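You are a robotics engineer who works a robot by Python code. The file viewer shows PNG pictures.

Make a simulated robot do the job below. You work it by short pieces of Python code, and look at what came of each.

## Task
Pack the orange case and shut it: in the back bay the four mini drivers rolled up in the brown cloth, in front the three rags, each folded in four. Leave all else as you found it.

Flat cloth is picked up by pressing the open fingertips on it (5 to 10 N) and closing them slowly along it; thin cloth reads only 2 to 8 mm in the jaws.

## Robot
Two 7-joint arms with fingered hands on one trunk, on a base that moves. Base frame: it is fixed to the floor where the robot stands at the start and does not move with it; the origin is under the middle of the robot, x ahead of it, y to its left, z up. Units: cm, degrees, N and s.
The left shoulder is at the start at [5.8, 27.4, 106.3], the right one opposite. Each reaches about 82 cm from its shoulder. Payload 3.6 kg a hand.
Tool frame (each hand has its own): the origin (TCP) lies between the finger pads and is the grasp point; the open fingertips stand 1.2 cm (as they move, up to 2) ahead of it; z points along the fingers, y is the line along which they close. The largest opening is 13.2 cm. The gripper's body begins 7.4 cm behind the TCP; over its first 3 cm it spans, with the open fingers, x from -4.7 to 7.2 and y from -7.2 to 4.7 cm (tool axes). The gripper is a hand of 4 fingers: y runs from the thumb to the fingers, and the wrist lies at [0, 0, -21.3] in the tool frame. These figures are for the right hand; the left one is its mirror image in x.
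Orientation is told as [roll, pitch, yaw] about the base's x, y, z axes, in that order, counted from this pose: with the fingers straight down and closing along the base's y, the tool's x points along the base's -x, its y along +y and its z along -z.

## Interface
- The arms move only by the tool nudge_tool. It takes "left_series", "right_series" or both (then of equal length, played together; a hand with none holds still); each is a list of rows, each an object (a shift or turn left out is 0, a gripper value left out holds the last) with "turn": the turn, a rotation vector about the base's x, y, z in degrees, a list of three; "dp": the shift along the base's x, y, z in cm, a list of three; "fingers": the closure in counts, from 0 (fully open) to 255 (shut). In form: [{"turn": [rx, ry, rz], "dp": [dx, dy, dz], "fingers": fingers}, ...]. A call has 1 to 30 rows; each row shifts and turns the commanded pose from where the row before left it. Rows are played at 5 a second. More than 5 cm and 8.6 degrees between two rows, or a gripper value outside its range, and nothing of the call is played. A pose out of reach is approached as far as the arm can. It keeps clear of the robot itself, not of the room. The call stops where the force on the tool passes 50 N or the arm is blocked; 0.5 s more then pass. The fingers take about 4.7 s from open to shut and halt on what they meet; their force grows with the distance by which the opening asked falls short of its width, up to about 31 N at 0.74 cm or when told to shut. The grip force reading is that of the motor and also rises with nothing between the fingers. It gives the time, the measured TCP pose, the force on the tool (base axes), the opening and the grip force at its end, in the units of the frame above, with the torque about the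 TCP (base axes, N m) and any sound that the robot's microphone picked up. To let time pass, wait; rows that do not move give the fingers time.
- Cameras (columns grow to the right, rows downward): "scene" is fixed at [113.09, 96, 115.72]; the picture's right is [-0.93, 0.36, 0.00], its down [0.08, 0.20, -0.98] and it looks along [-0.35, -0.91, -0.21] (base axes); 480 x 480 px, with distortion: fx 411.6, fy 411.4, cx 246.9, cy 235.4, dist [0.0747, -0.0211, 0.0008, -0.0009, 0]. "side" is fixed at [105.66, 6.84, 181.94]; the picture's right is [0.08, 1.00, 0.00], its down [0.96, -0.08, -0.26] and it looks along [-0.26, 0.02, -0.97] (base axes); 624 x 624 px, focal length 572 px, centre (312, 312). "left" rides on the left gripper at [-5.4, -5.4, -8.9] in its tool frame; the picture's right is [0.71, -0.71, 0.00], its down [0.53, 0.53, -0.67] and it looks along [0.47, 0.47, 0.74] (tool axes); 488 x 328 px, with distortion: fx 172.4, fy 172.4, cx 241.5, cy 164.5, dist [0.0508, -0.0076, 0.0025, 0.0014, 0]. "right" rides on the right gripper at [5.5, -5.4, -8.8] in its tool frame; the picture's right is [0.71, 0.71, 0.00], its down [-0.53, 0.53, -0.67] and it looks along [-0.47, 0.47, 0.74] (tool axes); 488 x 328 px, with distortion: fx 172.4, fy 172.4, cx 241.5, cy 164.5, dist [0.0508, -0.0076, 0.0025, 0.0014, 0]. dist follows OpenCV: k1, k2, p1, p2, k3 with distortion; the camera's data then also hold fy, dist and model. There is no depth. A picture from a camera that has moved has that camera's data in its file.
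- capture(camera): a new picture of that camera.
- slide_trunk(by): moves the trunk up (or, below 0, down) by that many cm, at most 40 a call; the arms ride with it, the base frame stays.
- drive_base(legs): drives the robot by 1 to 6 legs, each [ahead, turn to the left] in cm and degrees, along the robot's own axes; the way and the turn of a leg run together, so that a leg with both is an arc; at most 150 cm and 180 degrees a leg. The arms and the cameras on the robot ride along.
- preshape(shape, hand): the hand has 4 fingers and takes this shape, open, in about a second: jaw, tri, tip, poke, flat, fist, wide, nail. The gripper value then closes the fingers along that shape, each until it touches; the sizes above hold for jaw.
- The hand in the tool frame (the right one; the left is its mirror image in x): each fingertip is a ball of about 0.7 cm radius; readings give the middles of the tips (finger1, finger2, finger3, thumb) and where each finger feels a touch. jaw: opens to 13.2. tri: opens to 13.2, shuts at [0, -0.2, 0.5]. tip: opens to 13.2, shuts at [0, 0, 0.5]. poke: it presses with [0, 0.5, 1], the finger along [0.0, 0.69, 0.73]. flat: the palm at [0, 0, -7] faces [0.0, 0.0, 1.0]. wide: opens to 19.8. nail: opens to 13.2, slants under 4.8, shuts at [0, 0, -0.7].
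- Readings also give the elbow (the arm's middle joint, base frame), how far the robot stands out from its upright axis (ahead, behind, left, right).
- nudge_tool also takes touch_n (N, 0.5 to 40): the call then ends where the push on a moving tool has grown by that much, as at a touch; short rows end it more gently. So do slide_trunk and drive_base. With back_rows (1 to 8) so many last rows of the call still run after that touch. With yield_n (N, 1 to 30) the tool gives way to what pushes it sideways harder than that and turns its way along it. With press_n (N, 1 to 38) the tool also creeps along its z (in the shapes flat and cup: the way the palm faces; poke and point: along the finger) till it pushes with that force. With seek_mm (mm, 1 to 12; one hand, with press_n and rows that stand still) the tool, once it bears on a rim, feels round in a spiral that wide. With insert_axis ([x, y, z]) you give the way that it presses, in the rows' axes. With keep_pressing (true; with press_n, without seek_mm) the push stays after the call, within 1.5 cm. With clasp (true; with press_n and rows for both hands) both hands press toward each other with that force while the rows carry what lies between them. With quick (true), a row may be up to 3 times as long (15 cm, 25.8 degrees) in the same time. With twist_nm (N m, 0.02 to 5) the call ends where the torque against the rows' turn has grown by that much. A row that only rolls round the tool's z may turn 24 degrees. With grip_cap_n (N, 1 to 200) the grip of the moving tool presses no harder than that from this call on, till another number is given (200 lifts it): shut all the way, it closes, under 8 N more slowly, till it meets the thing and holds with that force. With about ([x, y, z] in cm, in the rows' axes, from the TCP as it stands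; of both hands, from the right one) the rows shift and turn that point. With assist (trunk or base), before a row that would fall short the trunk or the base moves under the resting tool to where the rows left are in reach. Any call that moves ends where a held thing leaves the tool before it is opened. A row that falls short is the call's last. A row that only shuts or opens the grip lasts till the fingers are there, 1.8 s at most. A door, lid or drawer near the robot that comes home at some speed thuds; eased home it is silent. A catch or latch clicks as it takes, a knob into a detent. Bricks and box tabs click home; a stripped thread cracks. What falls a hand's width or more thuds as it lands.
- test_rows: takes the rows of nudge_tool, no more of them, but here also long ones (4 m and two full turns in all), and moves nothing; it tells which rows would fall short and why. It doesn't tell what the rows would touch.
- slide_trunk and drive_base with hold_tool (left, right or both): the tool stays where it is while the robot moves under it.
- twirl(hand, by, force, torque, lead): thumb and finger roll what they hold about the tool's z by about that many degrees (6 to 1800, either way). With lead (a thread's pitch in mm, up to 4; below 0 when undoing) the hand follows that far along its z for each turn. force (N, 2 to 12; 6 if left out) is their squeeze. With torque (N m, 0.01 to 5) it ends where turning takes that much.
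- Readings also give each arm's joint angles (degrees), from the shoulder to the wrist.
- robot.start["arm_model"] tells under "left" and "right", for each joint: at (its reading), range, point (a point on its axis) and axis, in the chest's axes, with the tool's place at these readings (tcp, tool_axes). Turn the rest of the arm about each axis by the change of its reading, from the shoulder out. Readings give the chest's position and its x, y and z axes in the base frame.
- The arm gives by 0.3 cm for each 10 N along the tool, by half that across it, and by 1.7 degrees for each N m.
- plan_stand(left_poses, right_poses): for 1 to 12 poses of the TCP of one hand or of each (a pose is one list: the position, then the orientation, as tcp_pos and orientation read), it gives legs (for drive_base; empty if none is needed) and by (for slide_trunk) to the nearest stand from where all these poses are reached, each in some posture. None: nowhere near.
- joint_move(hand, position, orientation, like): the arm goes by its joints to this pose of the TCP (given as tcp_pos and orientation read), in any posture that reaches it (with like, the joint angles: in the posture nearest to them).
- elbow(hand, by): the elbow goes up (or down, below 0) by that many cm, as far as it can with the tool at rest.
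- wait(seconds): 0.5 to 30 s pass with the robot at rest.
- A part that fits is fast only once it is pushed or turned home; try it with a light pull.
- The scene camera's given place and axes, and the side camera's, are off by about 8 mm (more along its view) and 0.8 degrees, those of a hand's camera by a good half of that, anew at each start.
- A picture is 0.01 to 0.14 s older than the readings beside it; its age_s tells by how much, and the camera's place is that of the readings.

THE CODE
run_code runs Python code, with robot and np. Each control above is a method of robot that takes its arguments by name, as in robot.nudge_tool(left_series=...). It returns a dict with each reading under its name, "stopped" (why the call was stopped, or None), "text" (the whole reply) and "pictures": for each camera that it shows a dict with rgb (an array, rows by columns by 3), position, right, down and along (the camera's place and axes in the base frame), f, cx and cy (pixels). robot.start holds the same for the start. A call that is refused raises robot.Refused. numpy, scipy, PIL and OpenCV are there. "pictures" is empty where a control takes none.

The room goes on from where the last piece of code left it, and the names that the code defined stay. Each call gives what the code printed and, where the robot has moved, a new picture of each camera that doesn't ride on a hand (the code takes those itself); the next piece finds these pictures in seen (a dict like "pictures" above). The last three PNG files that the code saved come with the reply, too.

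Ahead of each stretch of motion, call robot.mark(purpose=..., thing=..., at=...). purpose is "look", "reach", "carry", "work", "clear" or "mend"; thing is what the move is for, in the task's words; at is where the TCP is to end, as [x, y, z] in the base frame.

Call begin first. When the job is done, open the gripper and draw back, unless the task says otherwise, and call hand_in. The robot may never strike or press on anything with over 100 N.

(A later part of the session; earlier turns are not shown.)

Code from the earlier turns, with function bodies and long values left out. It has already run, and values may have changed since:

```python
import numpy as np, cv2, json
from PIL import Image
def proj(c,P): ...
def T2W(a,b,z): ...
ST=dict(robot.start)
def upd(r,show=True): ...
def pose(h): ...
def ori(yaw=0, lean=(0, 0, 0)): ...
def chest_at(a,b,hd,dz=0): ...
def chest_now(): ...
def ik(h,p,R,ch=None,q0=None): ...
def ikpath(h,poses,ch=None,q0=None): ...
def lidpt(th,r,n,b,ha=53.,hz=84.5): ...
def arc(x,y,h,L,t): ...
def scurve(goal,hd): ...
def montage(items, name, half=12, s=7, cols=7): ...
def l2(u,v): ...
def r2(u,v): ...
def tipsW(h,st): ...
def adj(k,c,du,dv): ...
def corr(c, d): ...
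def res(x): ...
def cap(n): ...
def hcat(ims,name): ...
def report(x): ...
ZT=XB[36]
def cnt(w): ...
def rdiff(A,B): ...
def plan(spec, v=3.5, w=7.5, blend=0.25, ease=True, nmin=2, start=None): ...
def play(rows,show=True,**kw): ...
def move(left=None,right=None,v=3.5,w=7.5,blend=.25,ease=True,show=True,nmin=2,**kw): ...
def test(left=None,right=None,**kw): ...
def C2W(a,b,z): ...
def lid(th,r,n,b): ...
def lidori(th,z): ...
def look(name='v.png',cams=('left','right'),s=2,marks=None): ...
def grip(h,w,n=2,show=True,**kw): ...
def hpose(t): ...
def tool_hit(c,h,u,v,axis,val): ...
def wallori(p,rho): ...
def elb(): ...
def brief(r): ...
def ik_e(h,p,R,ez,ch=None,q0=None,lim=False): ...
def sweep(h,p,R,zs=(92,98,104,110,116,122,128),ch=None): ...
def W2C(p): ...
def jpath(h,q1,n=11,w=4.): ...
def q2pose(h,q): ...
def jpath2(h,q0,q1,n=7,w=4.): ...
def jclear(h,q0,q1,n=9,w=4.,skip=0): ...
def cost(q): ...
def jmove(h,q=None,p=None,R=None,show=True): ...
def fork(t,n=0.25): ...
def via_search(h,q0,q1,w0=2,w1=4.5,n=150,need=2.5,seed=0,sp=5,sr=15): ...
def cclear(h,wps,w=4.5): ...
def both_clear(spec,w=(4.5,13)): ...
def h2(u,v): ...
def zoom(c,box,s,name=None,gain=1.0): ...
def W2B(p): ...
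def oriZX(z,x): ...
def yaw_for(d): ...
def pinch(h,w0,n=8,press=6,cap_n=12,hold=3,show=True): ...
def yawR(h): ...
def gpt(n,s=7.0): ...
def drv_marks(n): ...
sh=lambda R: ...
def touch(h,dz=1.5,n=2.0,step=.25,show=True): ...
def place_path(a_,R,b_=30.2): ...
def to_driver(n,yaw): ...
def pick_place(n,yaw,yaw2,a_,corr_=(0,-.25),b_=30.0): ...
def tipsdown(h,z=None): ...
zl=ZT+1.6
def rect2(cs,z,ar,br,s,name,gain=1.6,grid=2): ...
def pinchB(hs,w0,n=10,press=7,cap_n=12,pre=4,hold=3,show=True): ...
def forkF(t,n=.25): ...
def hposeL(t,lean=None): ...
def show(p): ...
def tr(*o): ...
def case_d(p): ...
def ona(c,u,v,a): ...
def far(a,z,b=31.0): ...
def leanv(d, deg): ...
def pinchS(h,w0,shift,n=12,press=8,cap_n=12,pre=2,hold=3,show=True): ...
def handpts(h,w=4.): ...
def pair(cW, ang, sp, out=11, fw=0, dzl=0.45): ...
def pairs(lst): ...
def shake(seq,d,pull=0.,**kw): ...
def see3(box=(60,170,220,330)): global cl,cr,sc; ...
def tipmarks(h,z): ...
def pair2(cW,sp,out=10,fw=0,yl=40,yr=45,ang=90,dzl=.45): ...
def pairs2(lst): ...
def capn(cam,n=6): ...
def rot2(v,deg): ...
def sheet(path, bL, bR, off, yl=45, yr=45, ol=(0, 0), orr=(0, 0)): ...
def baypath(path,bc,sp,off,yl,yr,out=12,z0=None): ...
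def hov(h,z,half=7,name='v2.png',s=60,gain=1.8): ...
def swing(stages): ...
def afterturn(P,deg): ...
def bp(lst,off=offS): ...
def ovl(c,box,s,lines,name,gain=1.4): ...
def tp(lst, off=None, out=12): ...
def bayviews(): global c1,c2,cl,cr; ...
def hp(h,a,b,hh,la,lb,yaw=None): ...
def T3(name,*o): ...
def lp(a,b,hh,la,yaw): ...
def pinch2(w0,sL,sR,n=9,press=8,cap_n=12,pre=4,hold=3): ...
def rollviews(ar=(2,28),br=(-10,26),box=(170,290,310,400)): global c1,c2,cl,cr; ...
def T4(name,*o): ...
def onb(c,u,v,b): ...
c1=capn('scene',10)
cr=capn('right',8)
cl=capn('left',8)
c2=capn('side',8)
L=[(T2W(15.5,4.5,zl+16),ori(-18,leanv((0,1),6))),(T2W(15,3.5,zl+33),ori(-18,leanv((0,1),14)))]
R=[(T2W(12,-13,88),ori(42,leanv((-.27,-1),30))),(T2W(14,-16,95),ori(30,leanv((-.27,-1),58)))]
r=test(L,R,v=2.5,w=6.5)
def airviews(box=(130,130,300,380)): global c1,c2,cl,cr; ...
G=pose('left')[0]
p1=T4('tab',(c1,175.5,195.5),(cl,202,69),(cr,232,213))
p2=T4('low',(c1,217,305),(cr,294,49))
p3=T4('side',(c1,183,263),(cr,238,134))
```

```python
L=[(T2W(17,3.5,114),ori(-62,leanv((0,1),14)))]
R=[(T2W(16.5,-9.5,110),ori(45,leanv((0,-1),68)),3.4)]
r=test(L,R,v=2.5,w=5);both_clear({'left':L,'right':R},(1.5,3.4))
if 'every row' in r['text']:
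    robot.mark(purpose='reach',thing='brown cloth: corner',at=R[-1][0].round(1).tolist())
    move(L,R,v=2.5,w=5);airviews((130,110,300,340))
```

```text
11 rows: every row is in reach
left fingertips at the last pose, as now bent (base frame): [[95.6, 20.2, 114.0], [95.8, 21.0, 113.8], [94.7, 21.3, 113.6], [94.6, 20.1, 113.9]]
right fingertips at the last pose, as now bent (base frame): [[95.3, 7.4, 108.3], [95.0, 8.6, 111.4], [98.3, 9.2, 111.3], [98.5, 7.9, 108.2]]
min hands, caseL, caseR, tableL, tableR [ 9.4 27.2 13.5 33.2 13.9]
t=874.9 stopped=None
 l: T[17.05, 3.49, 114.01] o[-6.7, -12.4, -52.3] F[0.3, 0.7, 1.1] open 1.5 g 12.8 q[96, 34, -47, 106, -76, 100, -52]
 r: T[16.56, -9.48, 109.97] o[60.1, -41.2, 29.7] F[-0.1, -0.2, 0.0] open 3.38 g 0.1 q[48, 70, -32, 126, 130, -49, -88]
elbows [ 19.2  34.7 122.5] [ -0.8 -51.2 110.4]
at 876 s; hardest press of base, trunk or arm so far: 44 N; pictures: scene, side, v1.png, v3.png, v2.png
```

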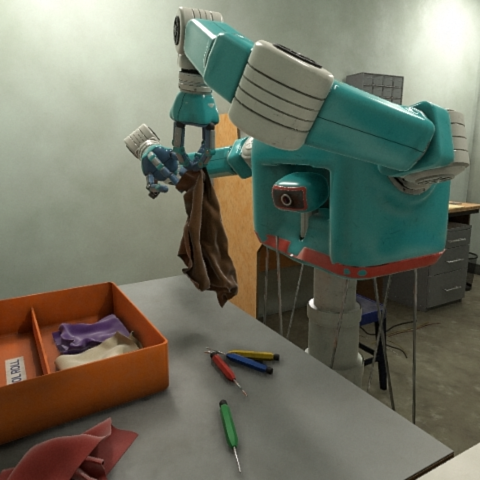

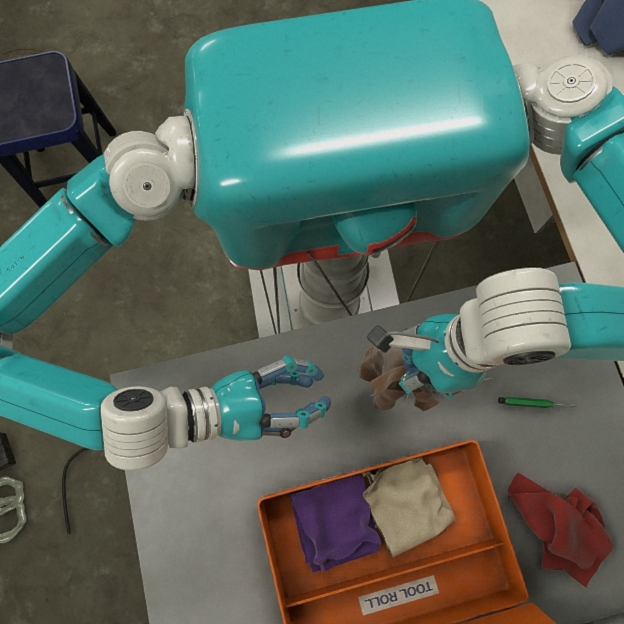

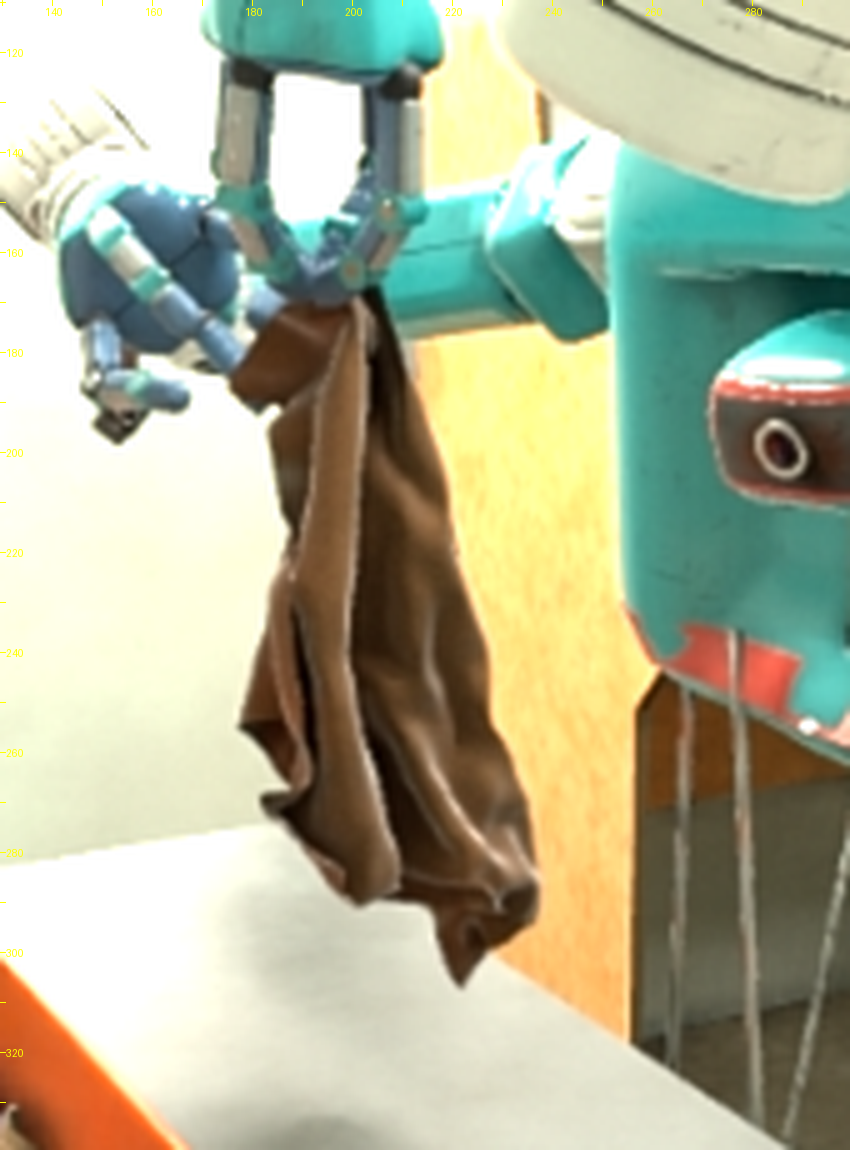

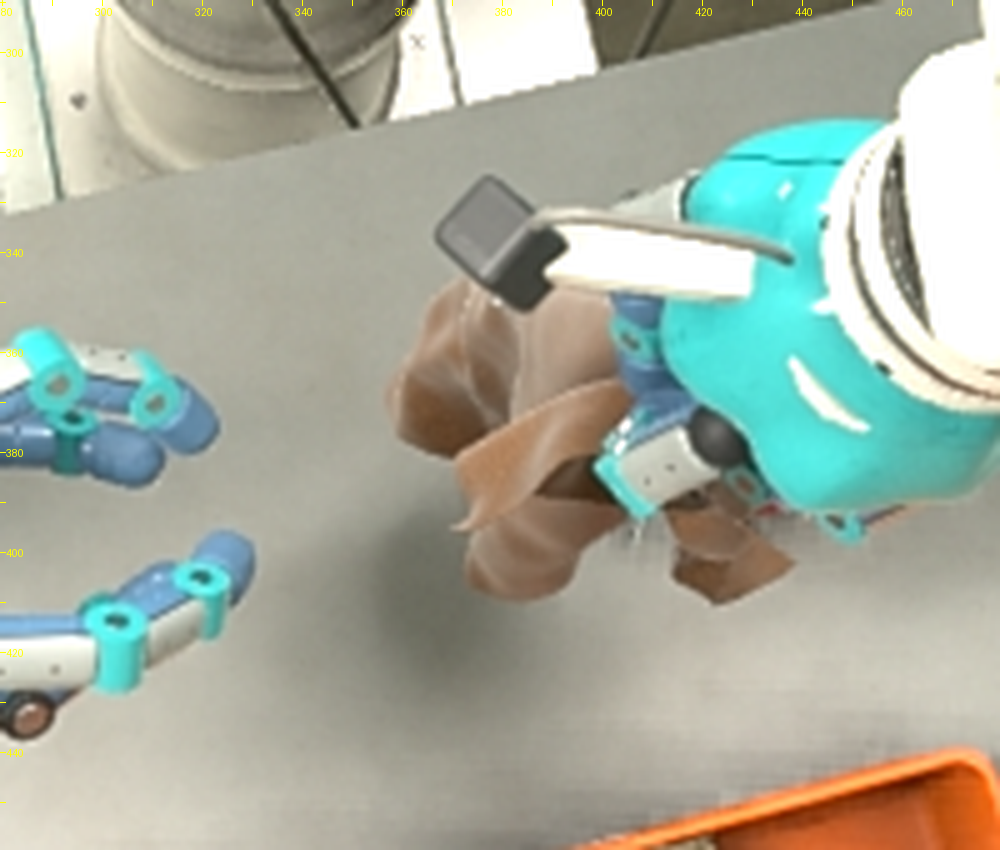

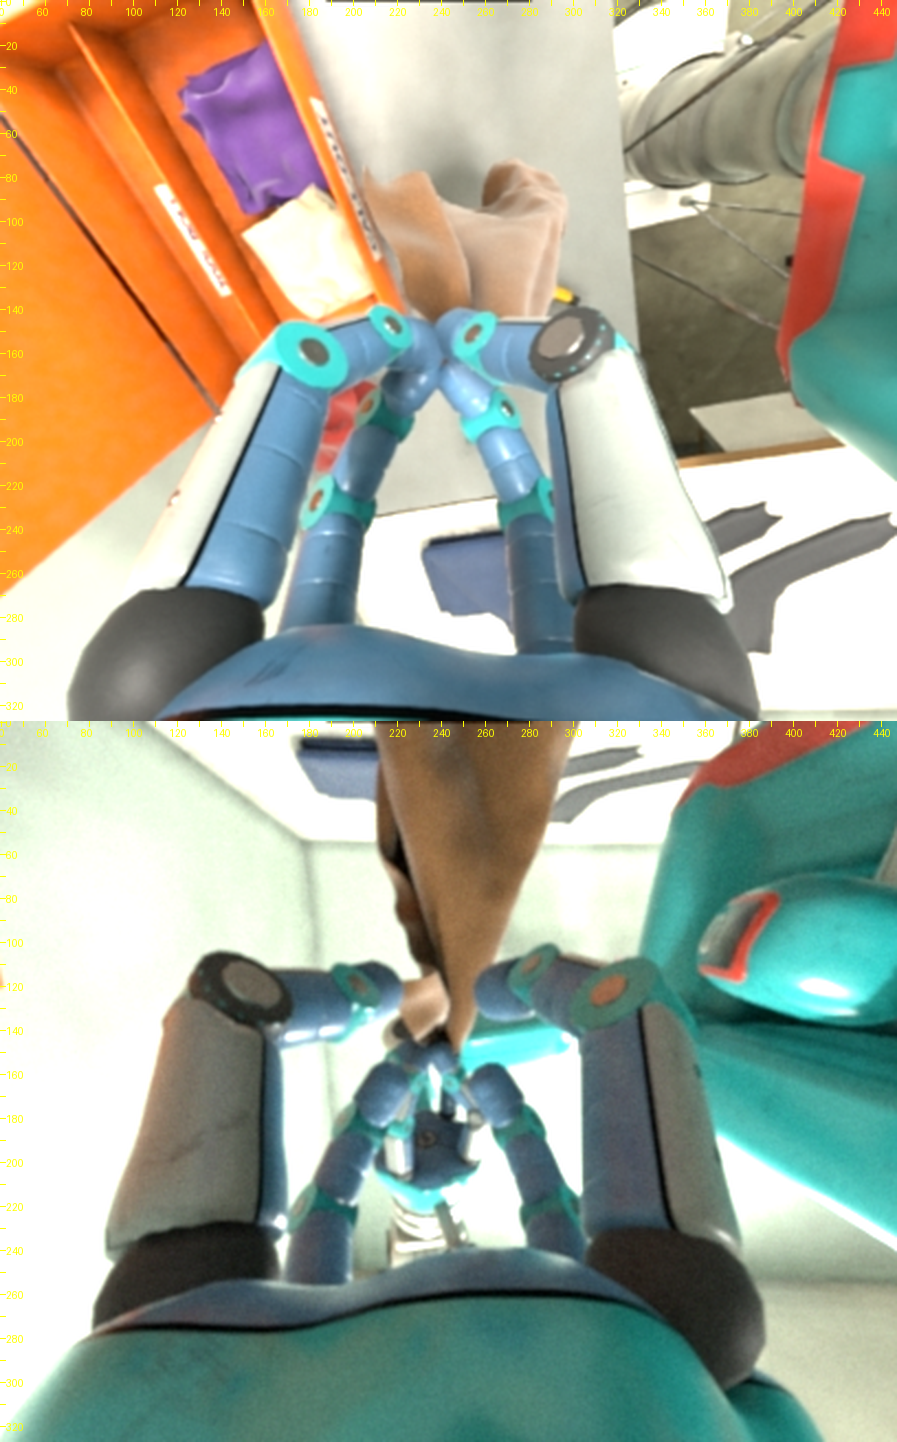

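```python
G=pose('left')[0]
p1=T4('tab',(cl,204.5,75),(c2,369.5,395));print(np.linalg.norm(p1-G),proj(c1,p1),proj(cr,p1))
p2=T4('curl',(cl,230,78),(c2,371,382));print(proj(c1,p2),proj(cr,p2))
zoom(c1,(165,160,215,210),18,'v1.png',2.6);zoom(cl,(190,60,270,150),10,'v2.png',1.6);zoom(cr,(200,95,270,165),12,'v3.png',1.8)
```

```text
tab [18.3 -2.3 31.3] [0.1, 0.1]
7.609586298054187 [[175.65266496 185.83541115]] [[223.16810163 126.86073853]]
curl [16.6 -1.5 30.2] [0.09, 0.09]
[[185.40895266 191.69752914]] [[239.51372774 114.74709142]]
at 876 s; hardest press of base, trunk or arm so far: 44 N; pictures: v1.png, v2.png, v3.png
```

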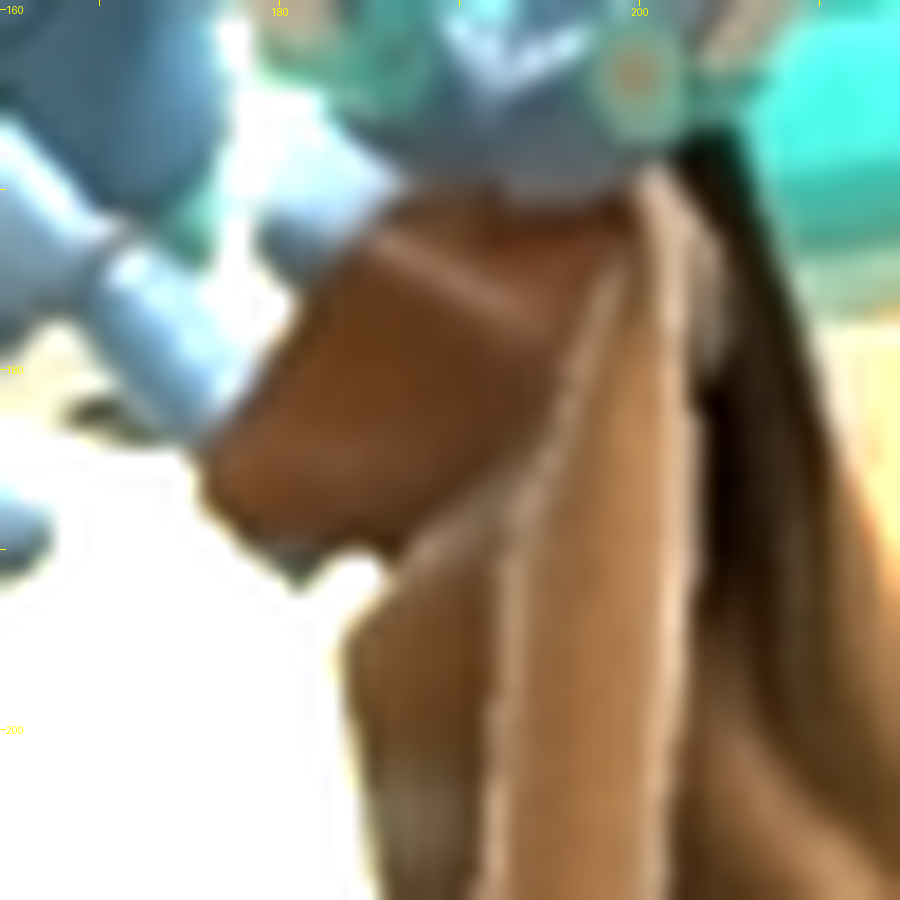

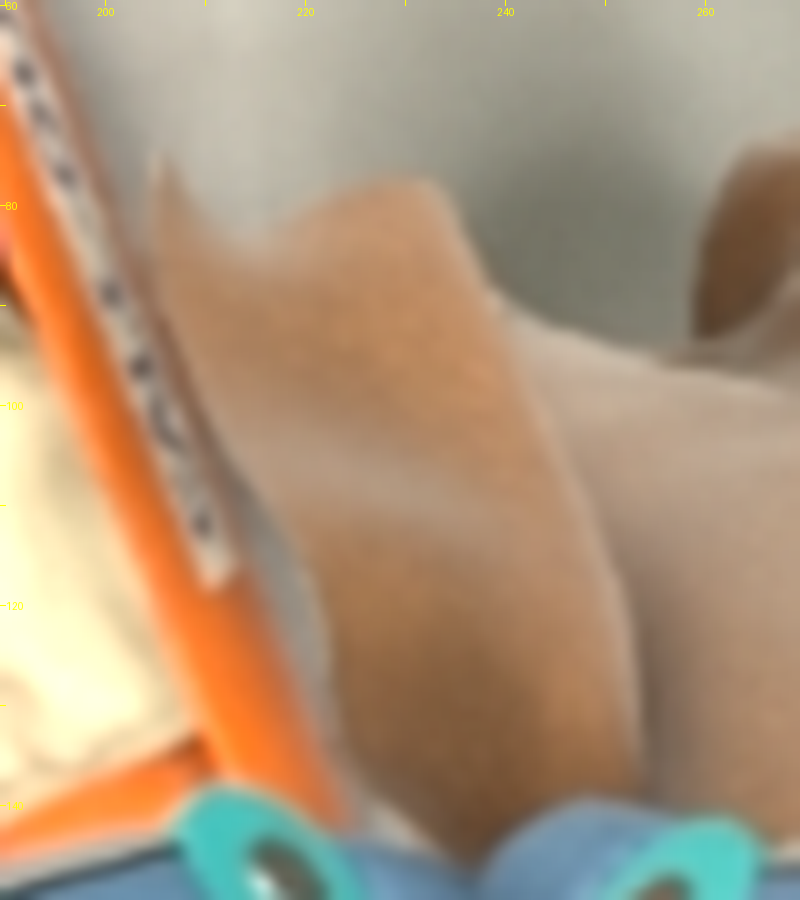

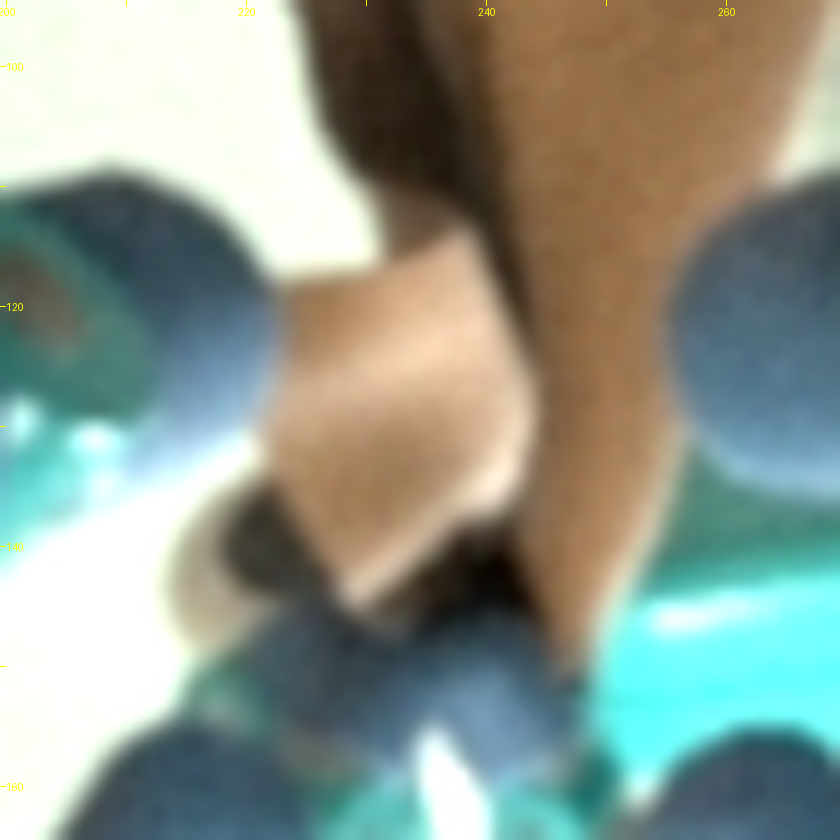

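```python
R=[(T2W(18.1,-5,ZT+31.3),ori(45,leanv((0,-1),72))),(T2W(18.1,-0.7,ZT+31.3),ori(45,leanv((0,-1),72)))]
r=test(None,R,v=1.6);both_clear({'right':R},(1.5,3.4))
move(None,R,v=1.6)
c1=capn('scene',8);cl=capn('left',5);cr=capn('right',5);c2=capn('side',5)
zoom(c1,(155,150,215,210),14,'v1.png',2.4);zoom(cl,(160,20,300,160),6,'v2.png',1.6);zoom(cr,(170,80,310,200),7,'v3.png',1.8)
```

```text
8 rows: every row is in reach
right fingertips at the last pose, as now bent (base frame): [[95.3, 16.4, 107.5], [95.1, 17.4, 110.6], [98.5, 18.0, 110.6], [98.6, 16.9, 107.4]]
min hands, caseL, caseR, tableL, tableR [ 2.5 27.7 18.3 34.7 24.4]
t=877.5 stopped=None
 l: T[17.06, 3.51, 114.02] o[-6.6, -12.4, -52.3] F[0.2, 0.6, 1.0] open 1.5 g 13.0 q[96, 34, -47, 106, -76, 100, -52]
 r: T[18.12, -0.74, 109.15] o[65.3, -42.3, 26.5] F[0.0, -0.6, 0.0] open 3.38 g 0.0 q[58, 57, -46, 124, 117, -38, -78]
elbows [ 19.2  34.7 122.5] [  5.8 -46.3 109.1]
at 878 s; hardest press of base, trunk or arm so far: 44 N; pictures: scene, side, v1.png, v2.png, v3.png
```

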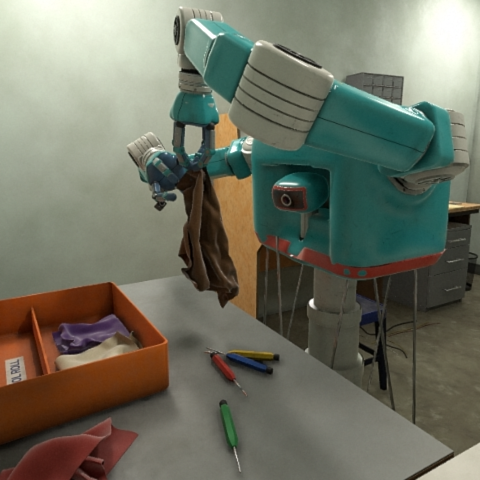

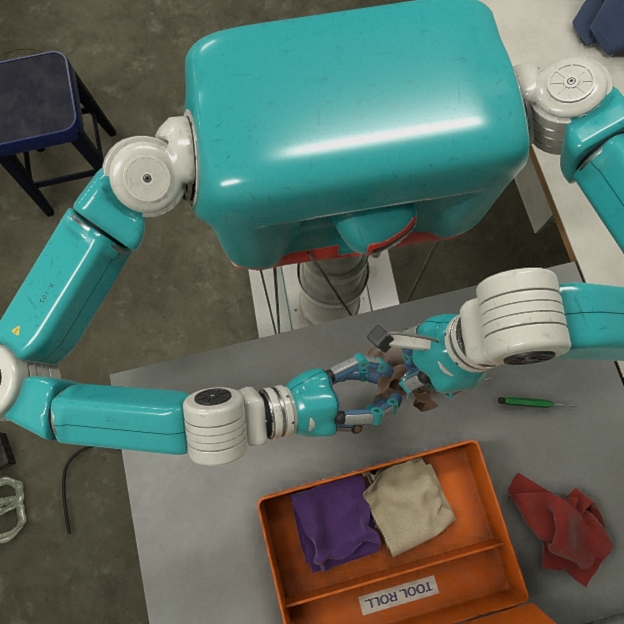

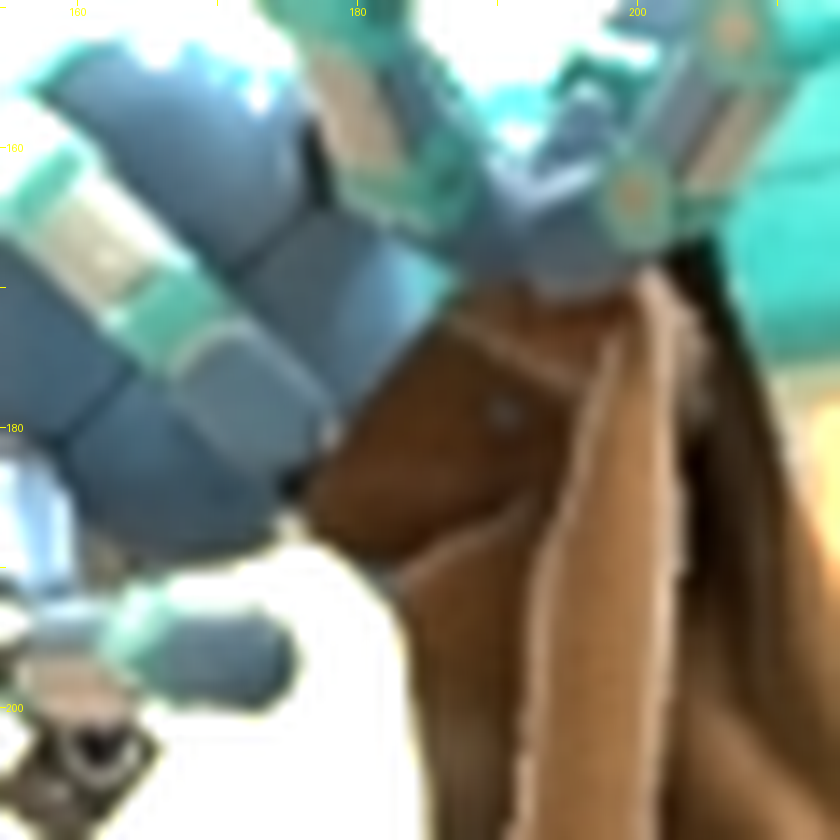

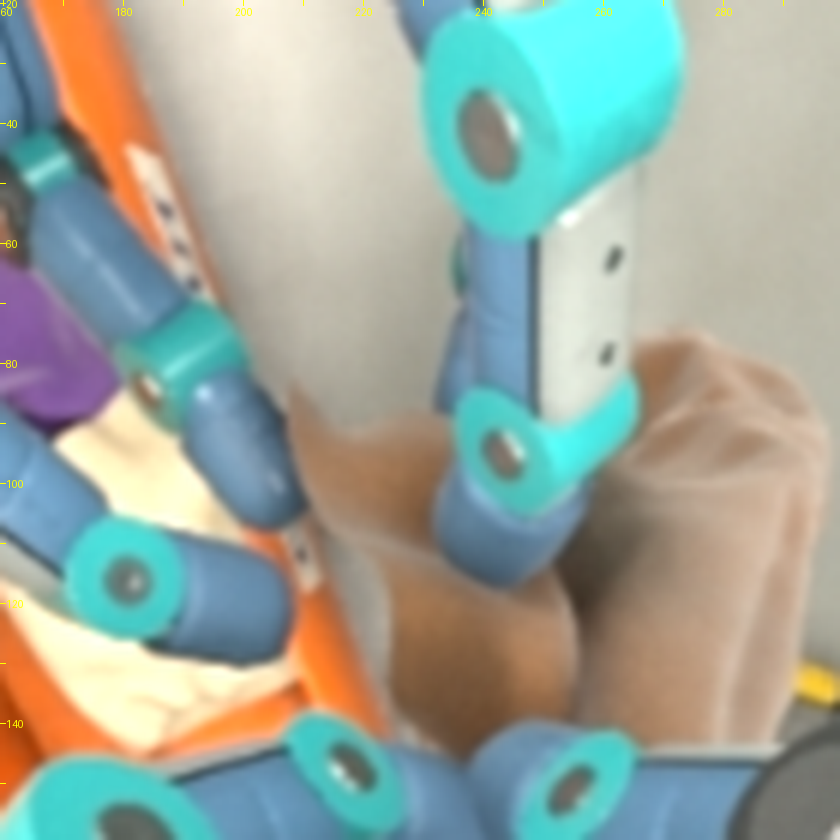

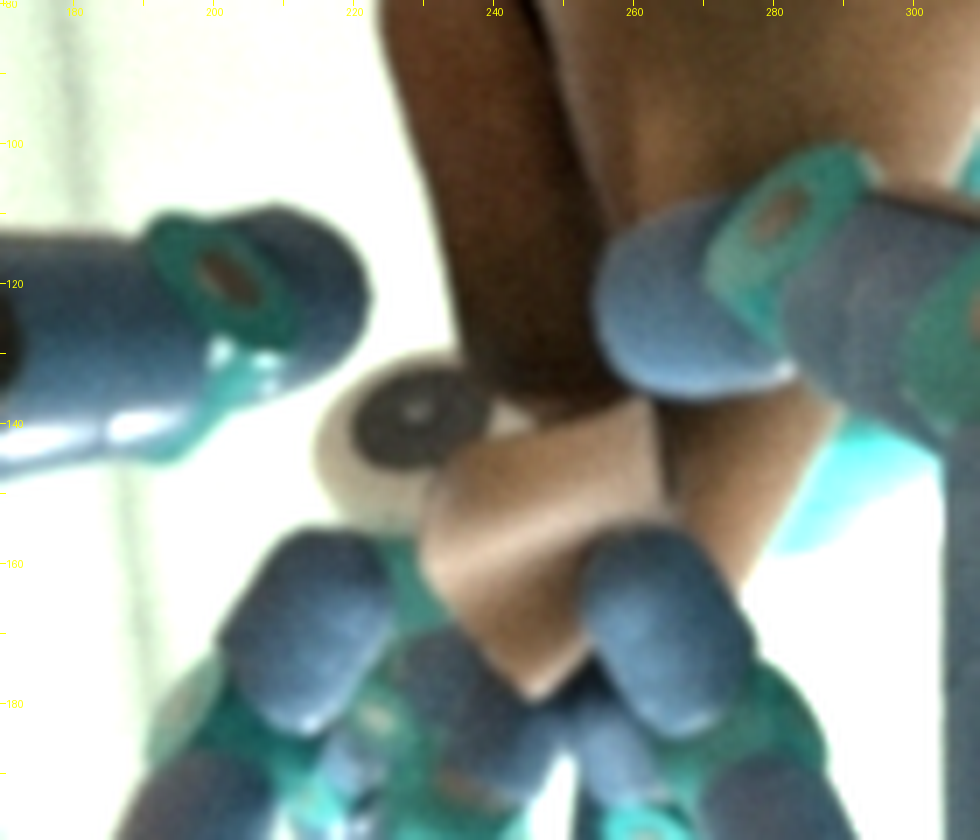

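```python
move(None,[(T2W(17.6,-0.2,ZT+30.9),None)],v=1,show=False)
rows=[{'fingers':cnt(3.4*(1-(k+1)/7))} for k in range(7)]+[{'dp':[0,0,0]}]*2
upd(robot.nudge_tool(right_series=rows,grip_cap_n=13))
c1=capn('scene',8);cl=capn('left',5);cr=capn('right',5);c2=capn('side',5)
zoom(c1,(155,150,215,210),14,'v1.png',2.4);zoom(cl,(160,20,300,160),6,'v2.png',1.6);zoom(cr,(170,80,310,200),7,'v3.png',1.8)
print(ST['right_fingertips'])
```

```text
t=881.0 stopped=None
 l: T[17.07, 3.49, 114.0] o[-6.7, -12.4, -52.3] F[0.3, 0.5, 0.8] open 1.5 g 12.6 q[96, 34, -47, 106, -76, 100, -52]
 r: T[17.58, -0.18, 108.82] o[65.3, -42.3, 26.4] F[-0.1, -0.2, 0.2] open 1.73 g 12.8 q[59, 57, -47, 125, 115, -36, -76]
  left_mean force: [0.36, 0.45, 0.84]
  right_mean force: [-0.08, -0.22, 0.16]
elbows [ 19.2  34.7 122.5] [  5.9 -46.1 109.1]
[[0.74, -0.01, 0.22], [-0.01, 0.9, 0.27], [-0.74, 0.07, 0.19], [-0.02, -0.99, 0.2]]
at 882 s; hardest press of base, trunk or arm so far: 44 N; pictures: scene, side, v1.png, v2.png, v3.png
```

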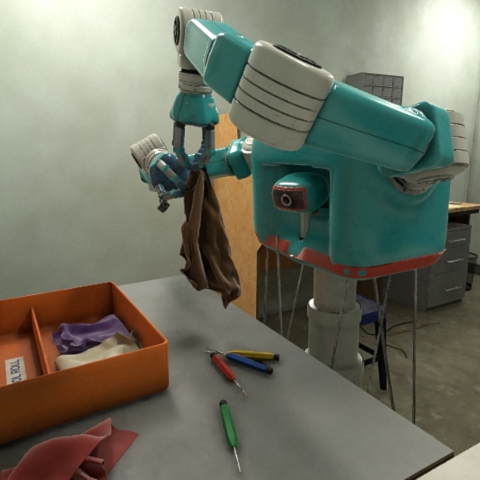

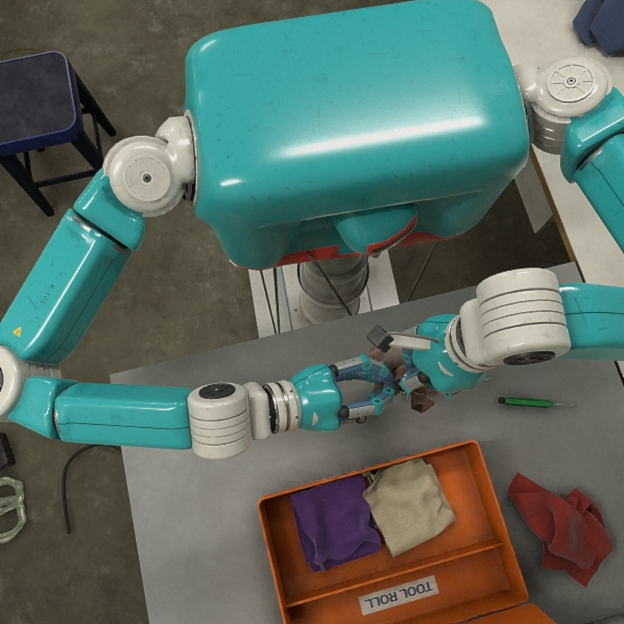

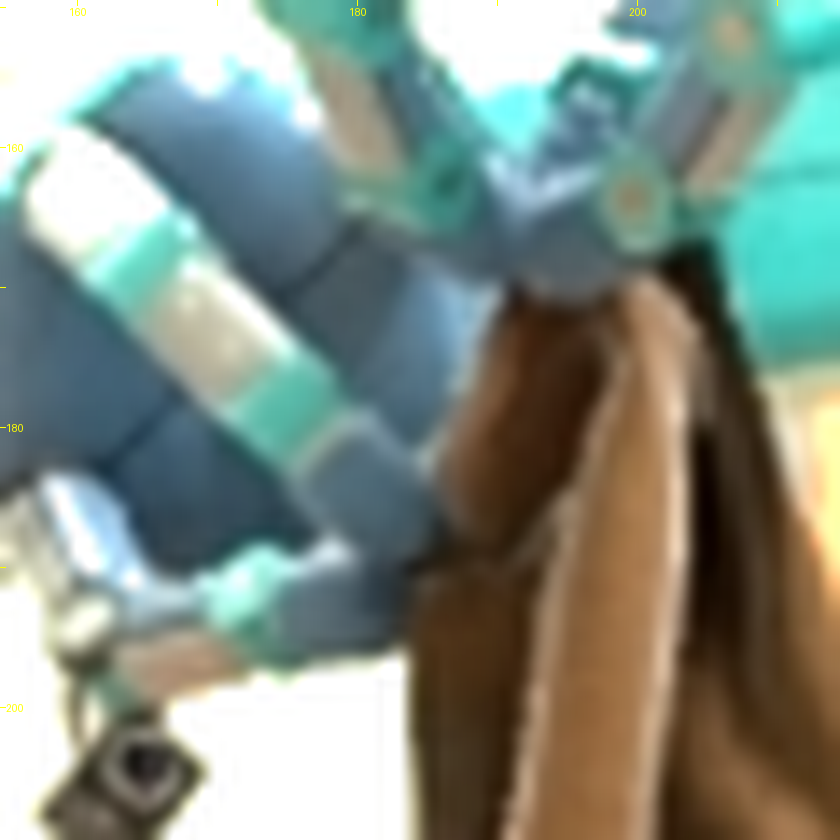

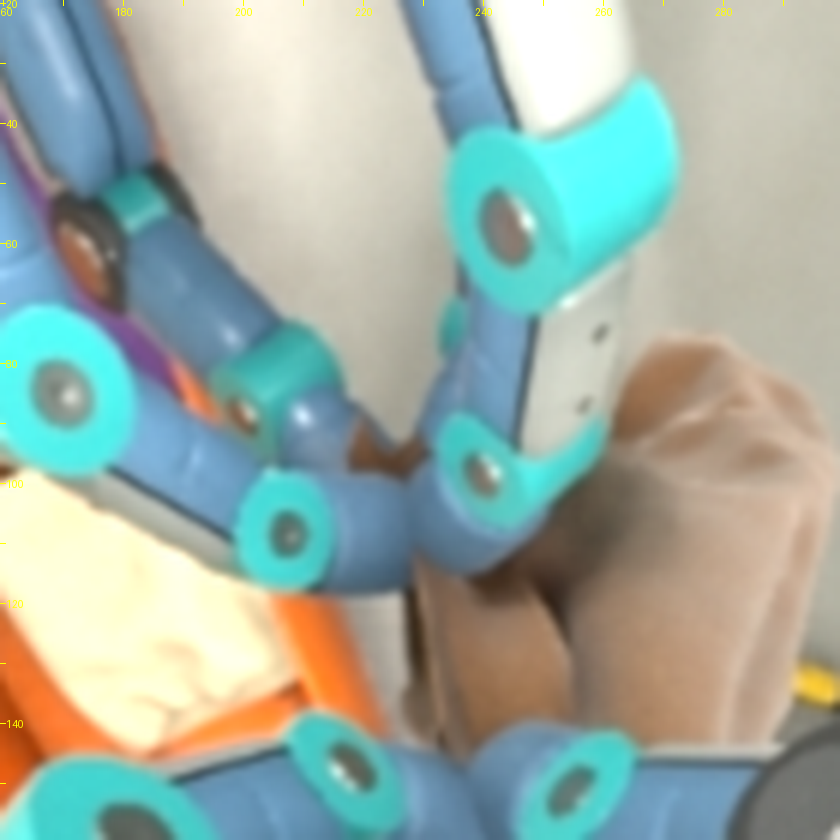

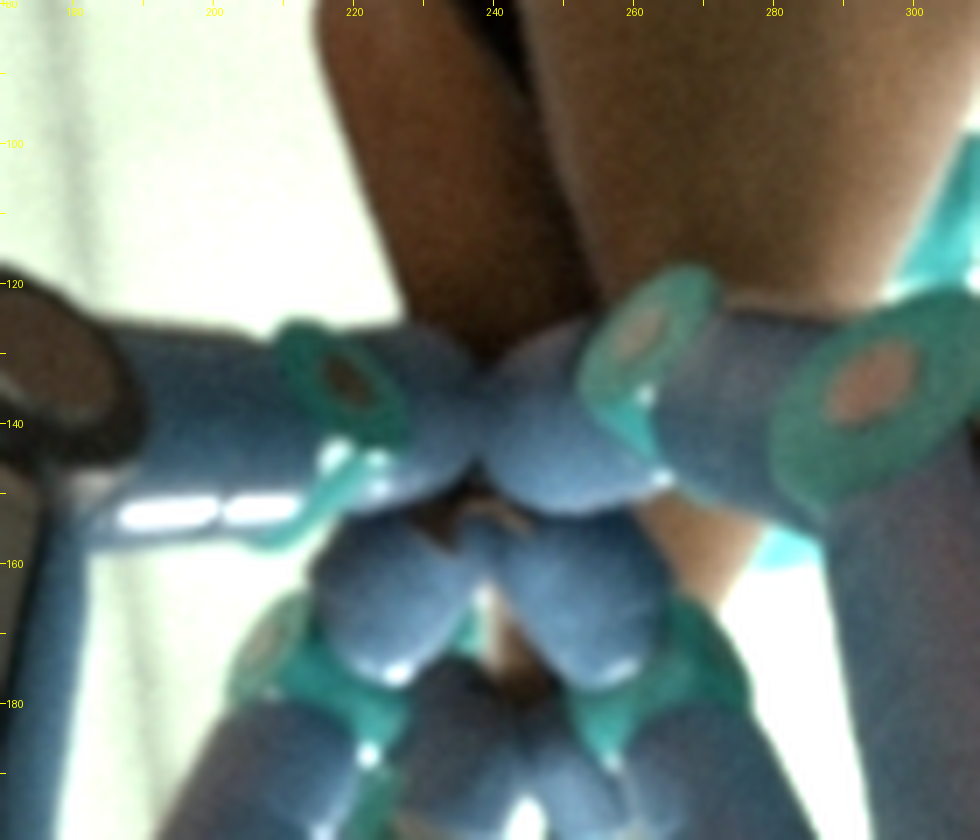

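```python
L=[(T2W(17,9,115),ori(-45,leanv((0,1),22))),(T2W(16,17,106),ori(20,leanv((0,1),42))),(T2W(15,17,98),ori(45,leanv((0,1),58)))]
R=[(T2W(17,-1.5,110.5),ori(45,leanv((0,-1),65))),(T2W(15.5,-3,117),ori(45,leanv((0,-1),42))),(T2W(15,-3,121),ori(45,leanv((0,-1),26)))]
r=test(L,R,v=2.5,w=7);both_clear({'left':L,'right':R},(3.4,1.7))
if 'every row' in r['text']:
    robot.mark(purpose='mend',thing='brown cloth: hang it from one corner',at=R[-1][0].round(1).tolist())
    grip('left',3.4,n=3,show=False)
    move(L,R,v=2.5,w=7);airviews((130,110,300,340))
```

```text
19 rows: every row is in reach
left fingertips at the last pose, as now bent (base frame): [[91.4, 33.8, 97.7], [90.6, 33.7, 97.6], [90.6, 33.1, 98.4], [91.8, 33.2, 98.5]]
right fingertips at the last pose, as now bent (base frame): [[93.7, 13.5, 120.6], [93.5, 14.5, 121.1], [94.6, 14.6, 121.0], [95.0, 13.5, 120.5]]
min hands, caseL, caseR, tableL, tableR [ 3.1 13.8 18.5 17.7 24.3]
t=888.1 stopped=None
 l: T[14.9, 17.07, 98.02] o[-48.3, 36.8, 37.1] F[0.6, 0.1, 1.1] open 3.52 g 0.1 q[28, 73, -30, 136, -73, 46, 9]
 r: T[14.96, -2.99, 121.0] o[19.2, -18.2, 51.0] F[-0.2, 0.3, -0.1] open 1.61 g 13.1 q[105, 54, -53, 109, 124, -83, -51]
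elbows [1.000e-01 5.980e+01 1.067e+02] [  9.5 -38.7 129.3]
at 890 s; hardest press of base, trunk or arm so far: 44 N; pictures: scene, side, v1.png, v3.png, v2.png
```

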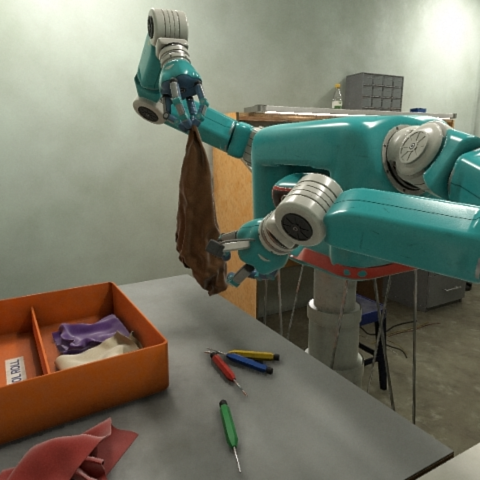

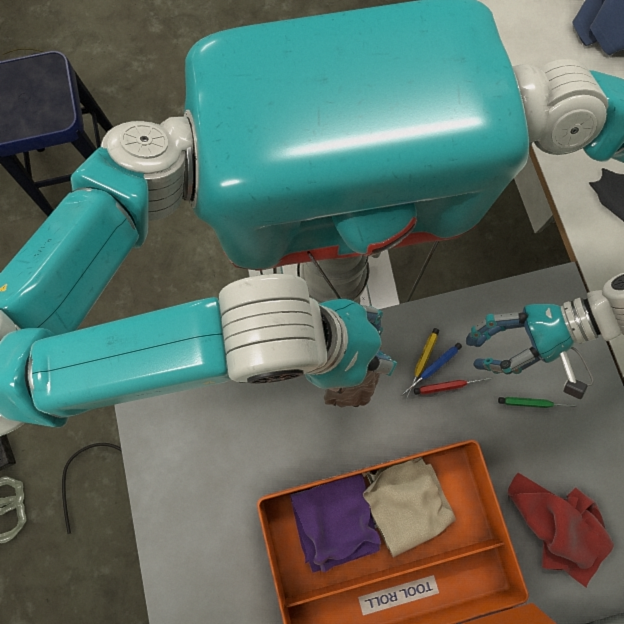

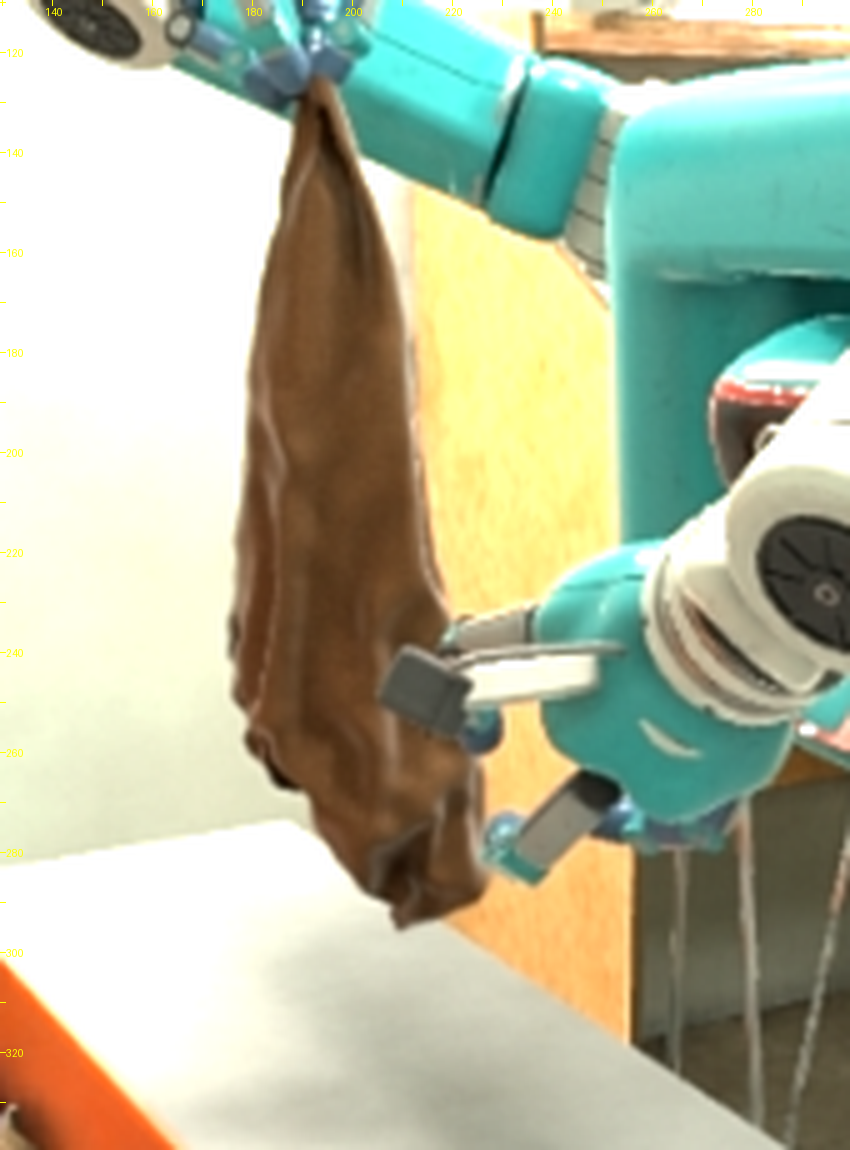

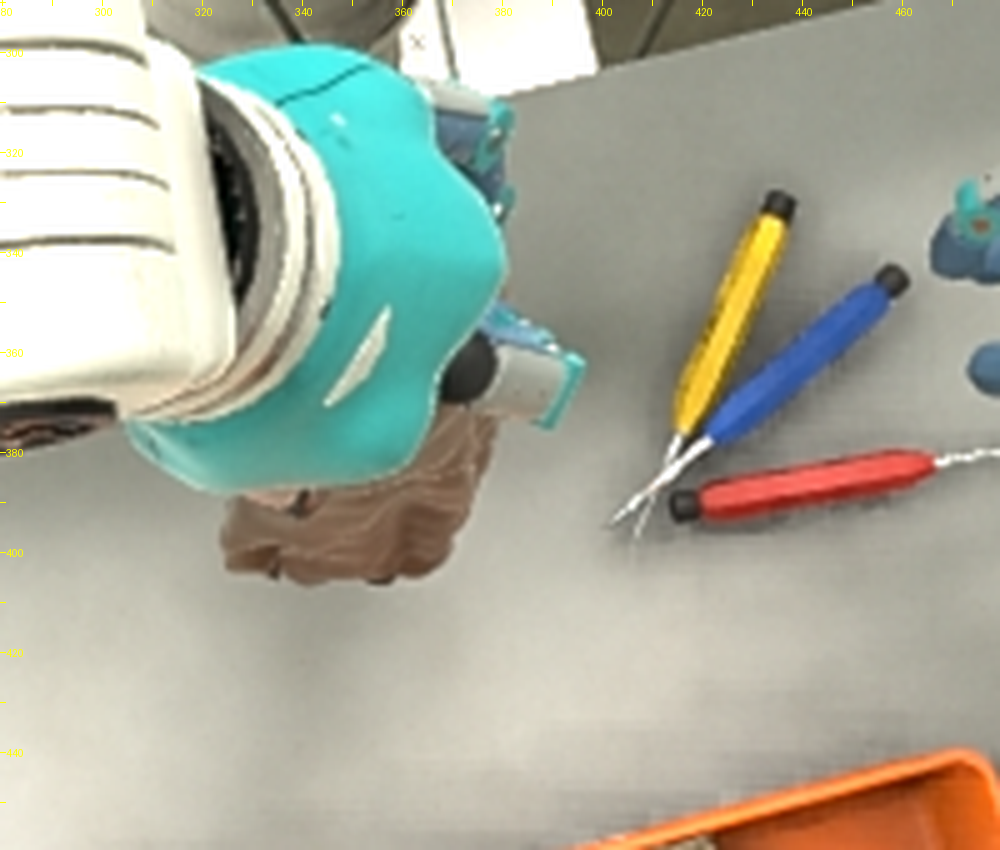

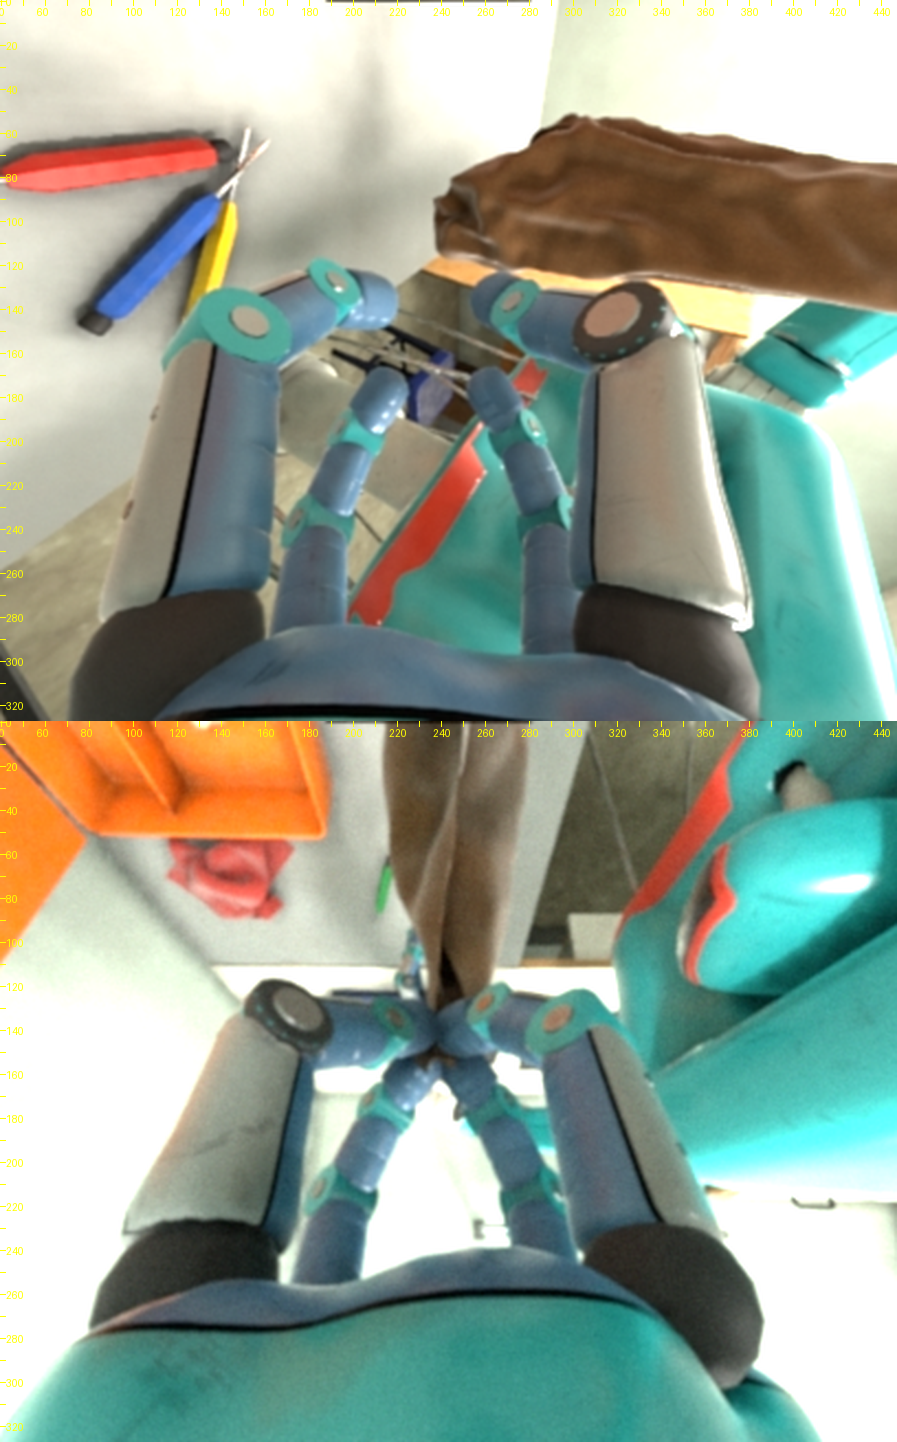

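```python
R=[(T2W(15,-3,120),ori(-35,leanv((0,-1),16))),(T2W(15,-3,120),ori(-115,leanv((0,-1),16)))]
L=[(T2W(15,17,97),ori(70,leanv((0,1),60))),(T2W(15,16,96),ori(100,leanv((0,1),62)))]
r=test(L,R,v=2.5,w=6.5)
if 'every row' in r['text']:
    robot.mark(purpose='mend',thing='brown cloth: turn its free corners to the left hand',at=R[-1][0].round(1).tolist())
    move(L,R,v=2.5,w=6.5);airviews((130,110,300,340))
```

```text
27 rows: every row is in reach
left fingertips at the last pose, as now bent (base frame): [[90.8, 33.2, 93.7], [89.1, 31.6, 96.2], [92.0, 31.2, 97.9], [93.7, 32.7, 95.4]]
right fingertips at the last pose, as now bent (base frame): [[94.4, 14.8, 120.0], [95.1, 13.8, 119.7], [94.0, 13.4, 119.6], [93.3, 14.3, 119.9]]
t=895.7 stopped=None
 l: T[15.04, 15.88, 95.96] o[18.5, 60.6, 120.2] F[0.2, 0.4, 1.1] open 3.52 g 0.1 q[29, 73, -40, 134, -71, 37, 56]
 r: T[14.94, -2.98, 120.01] o[-7.1, 14.7, -107.2] F[0.2, 0.4, -0.2] open 1.15 g 12.9 q[134, 56, -90, 107, 140, -73, 96]
elbows [  0.4  59.8 106.8] [  3.5 -35.6 139.5]
at 896 s; hardest press of base, trunk or arm so far: 44 N; pictures: scene, side, v1.png, v3.png, v2.png
```

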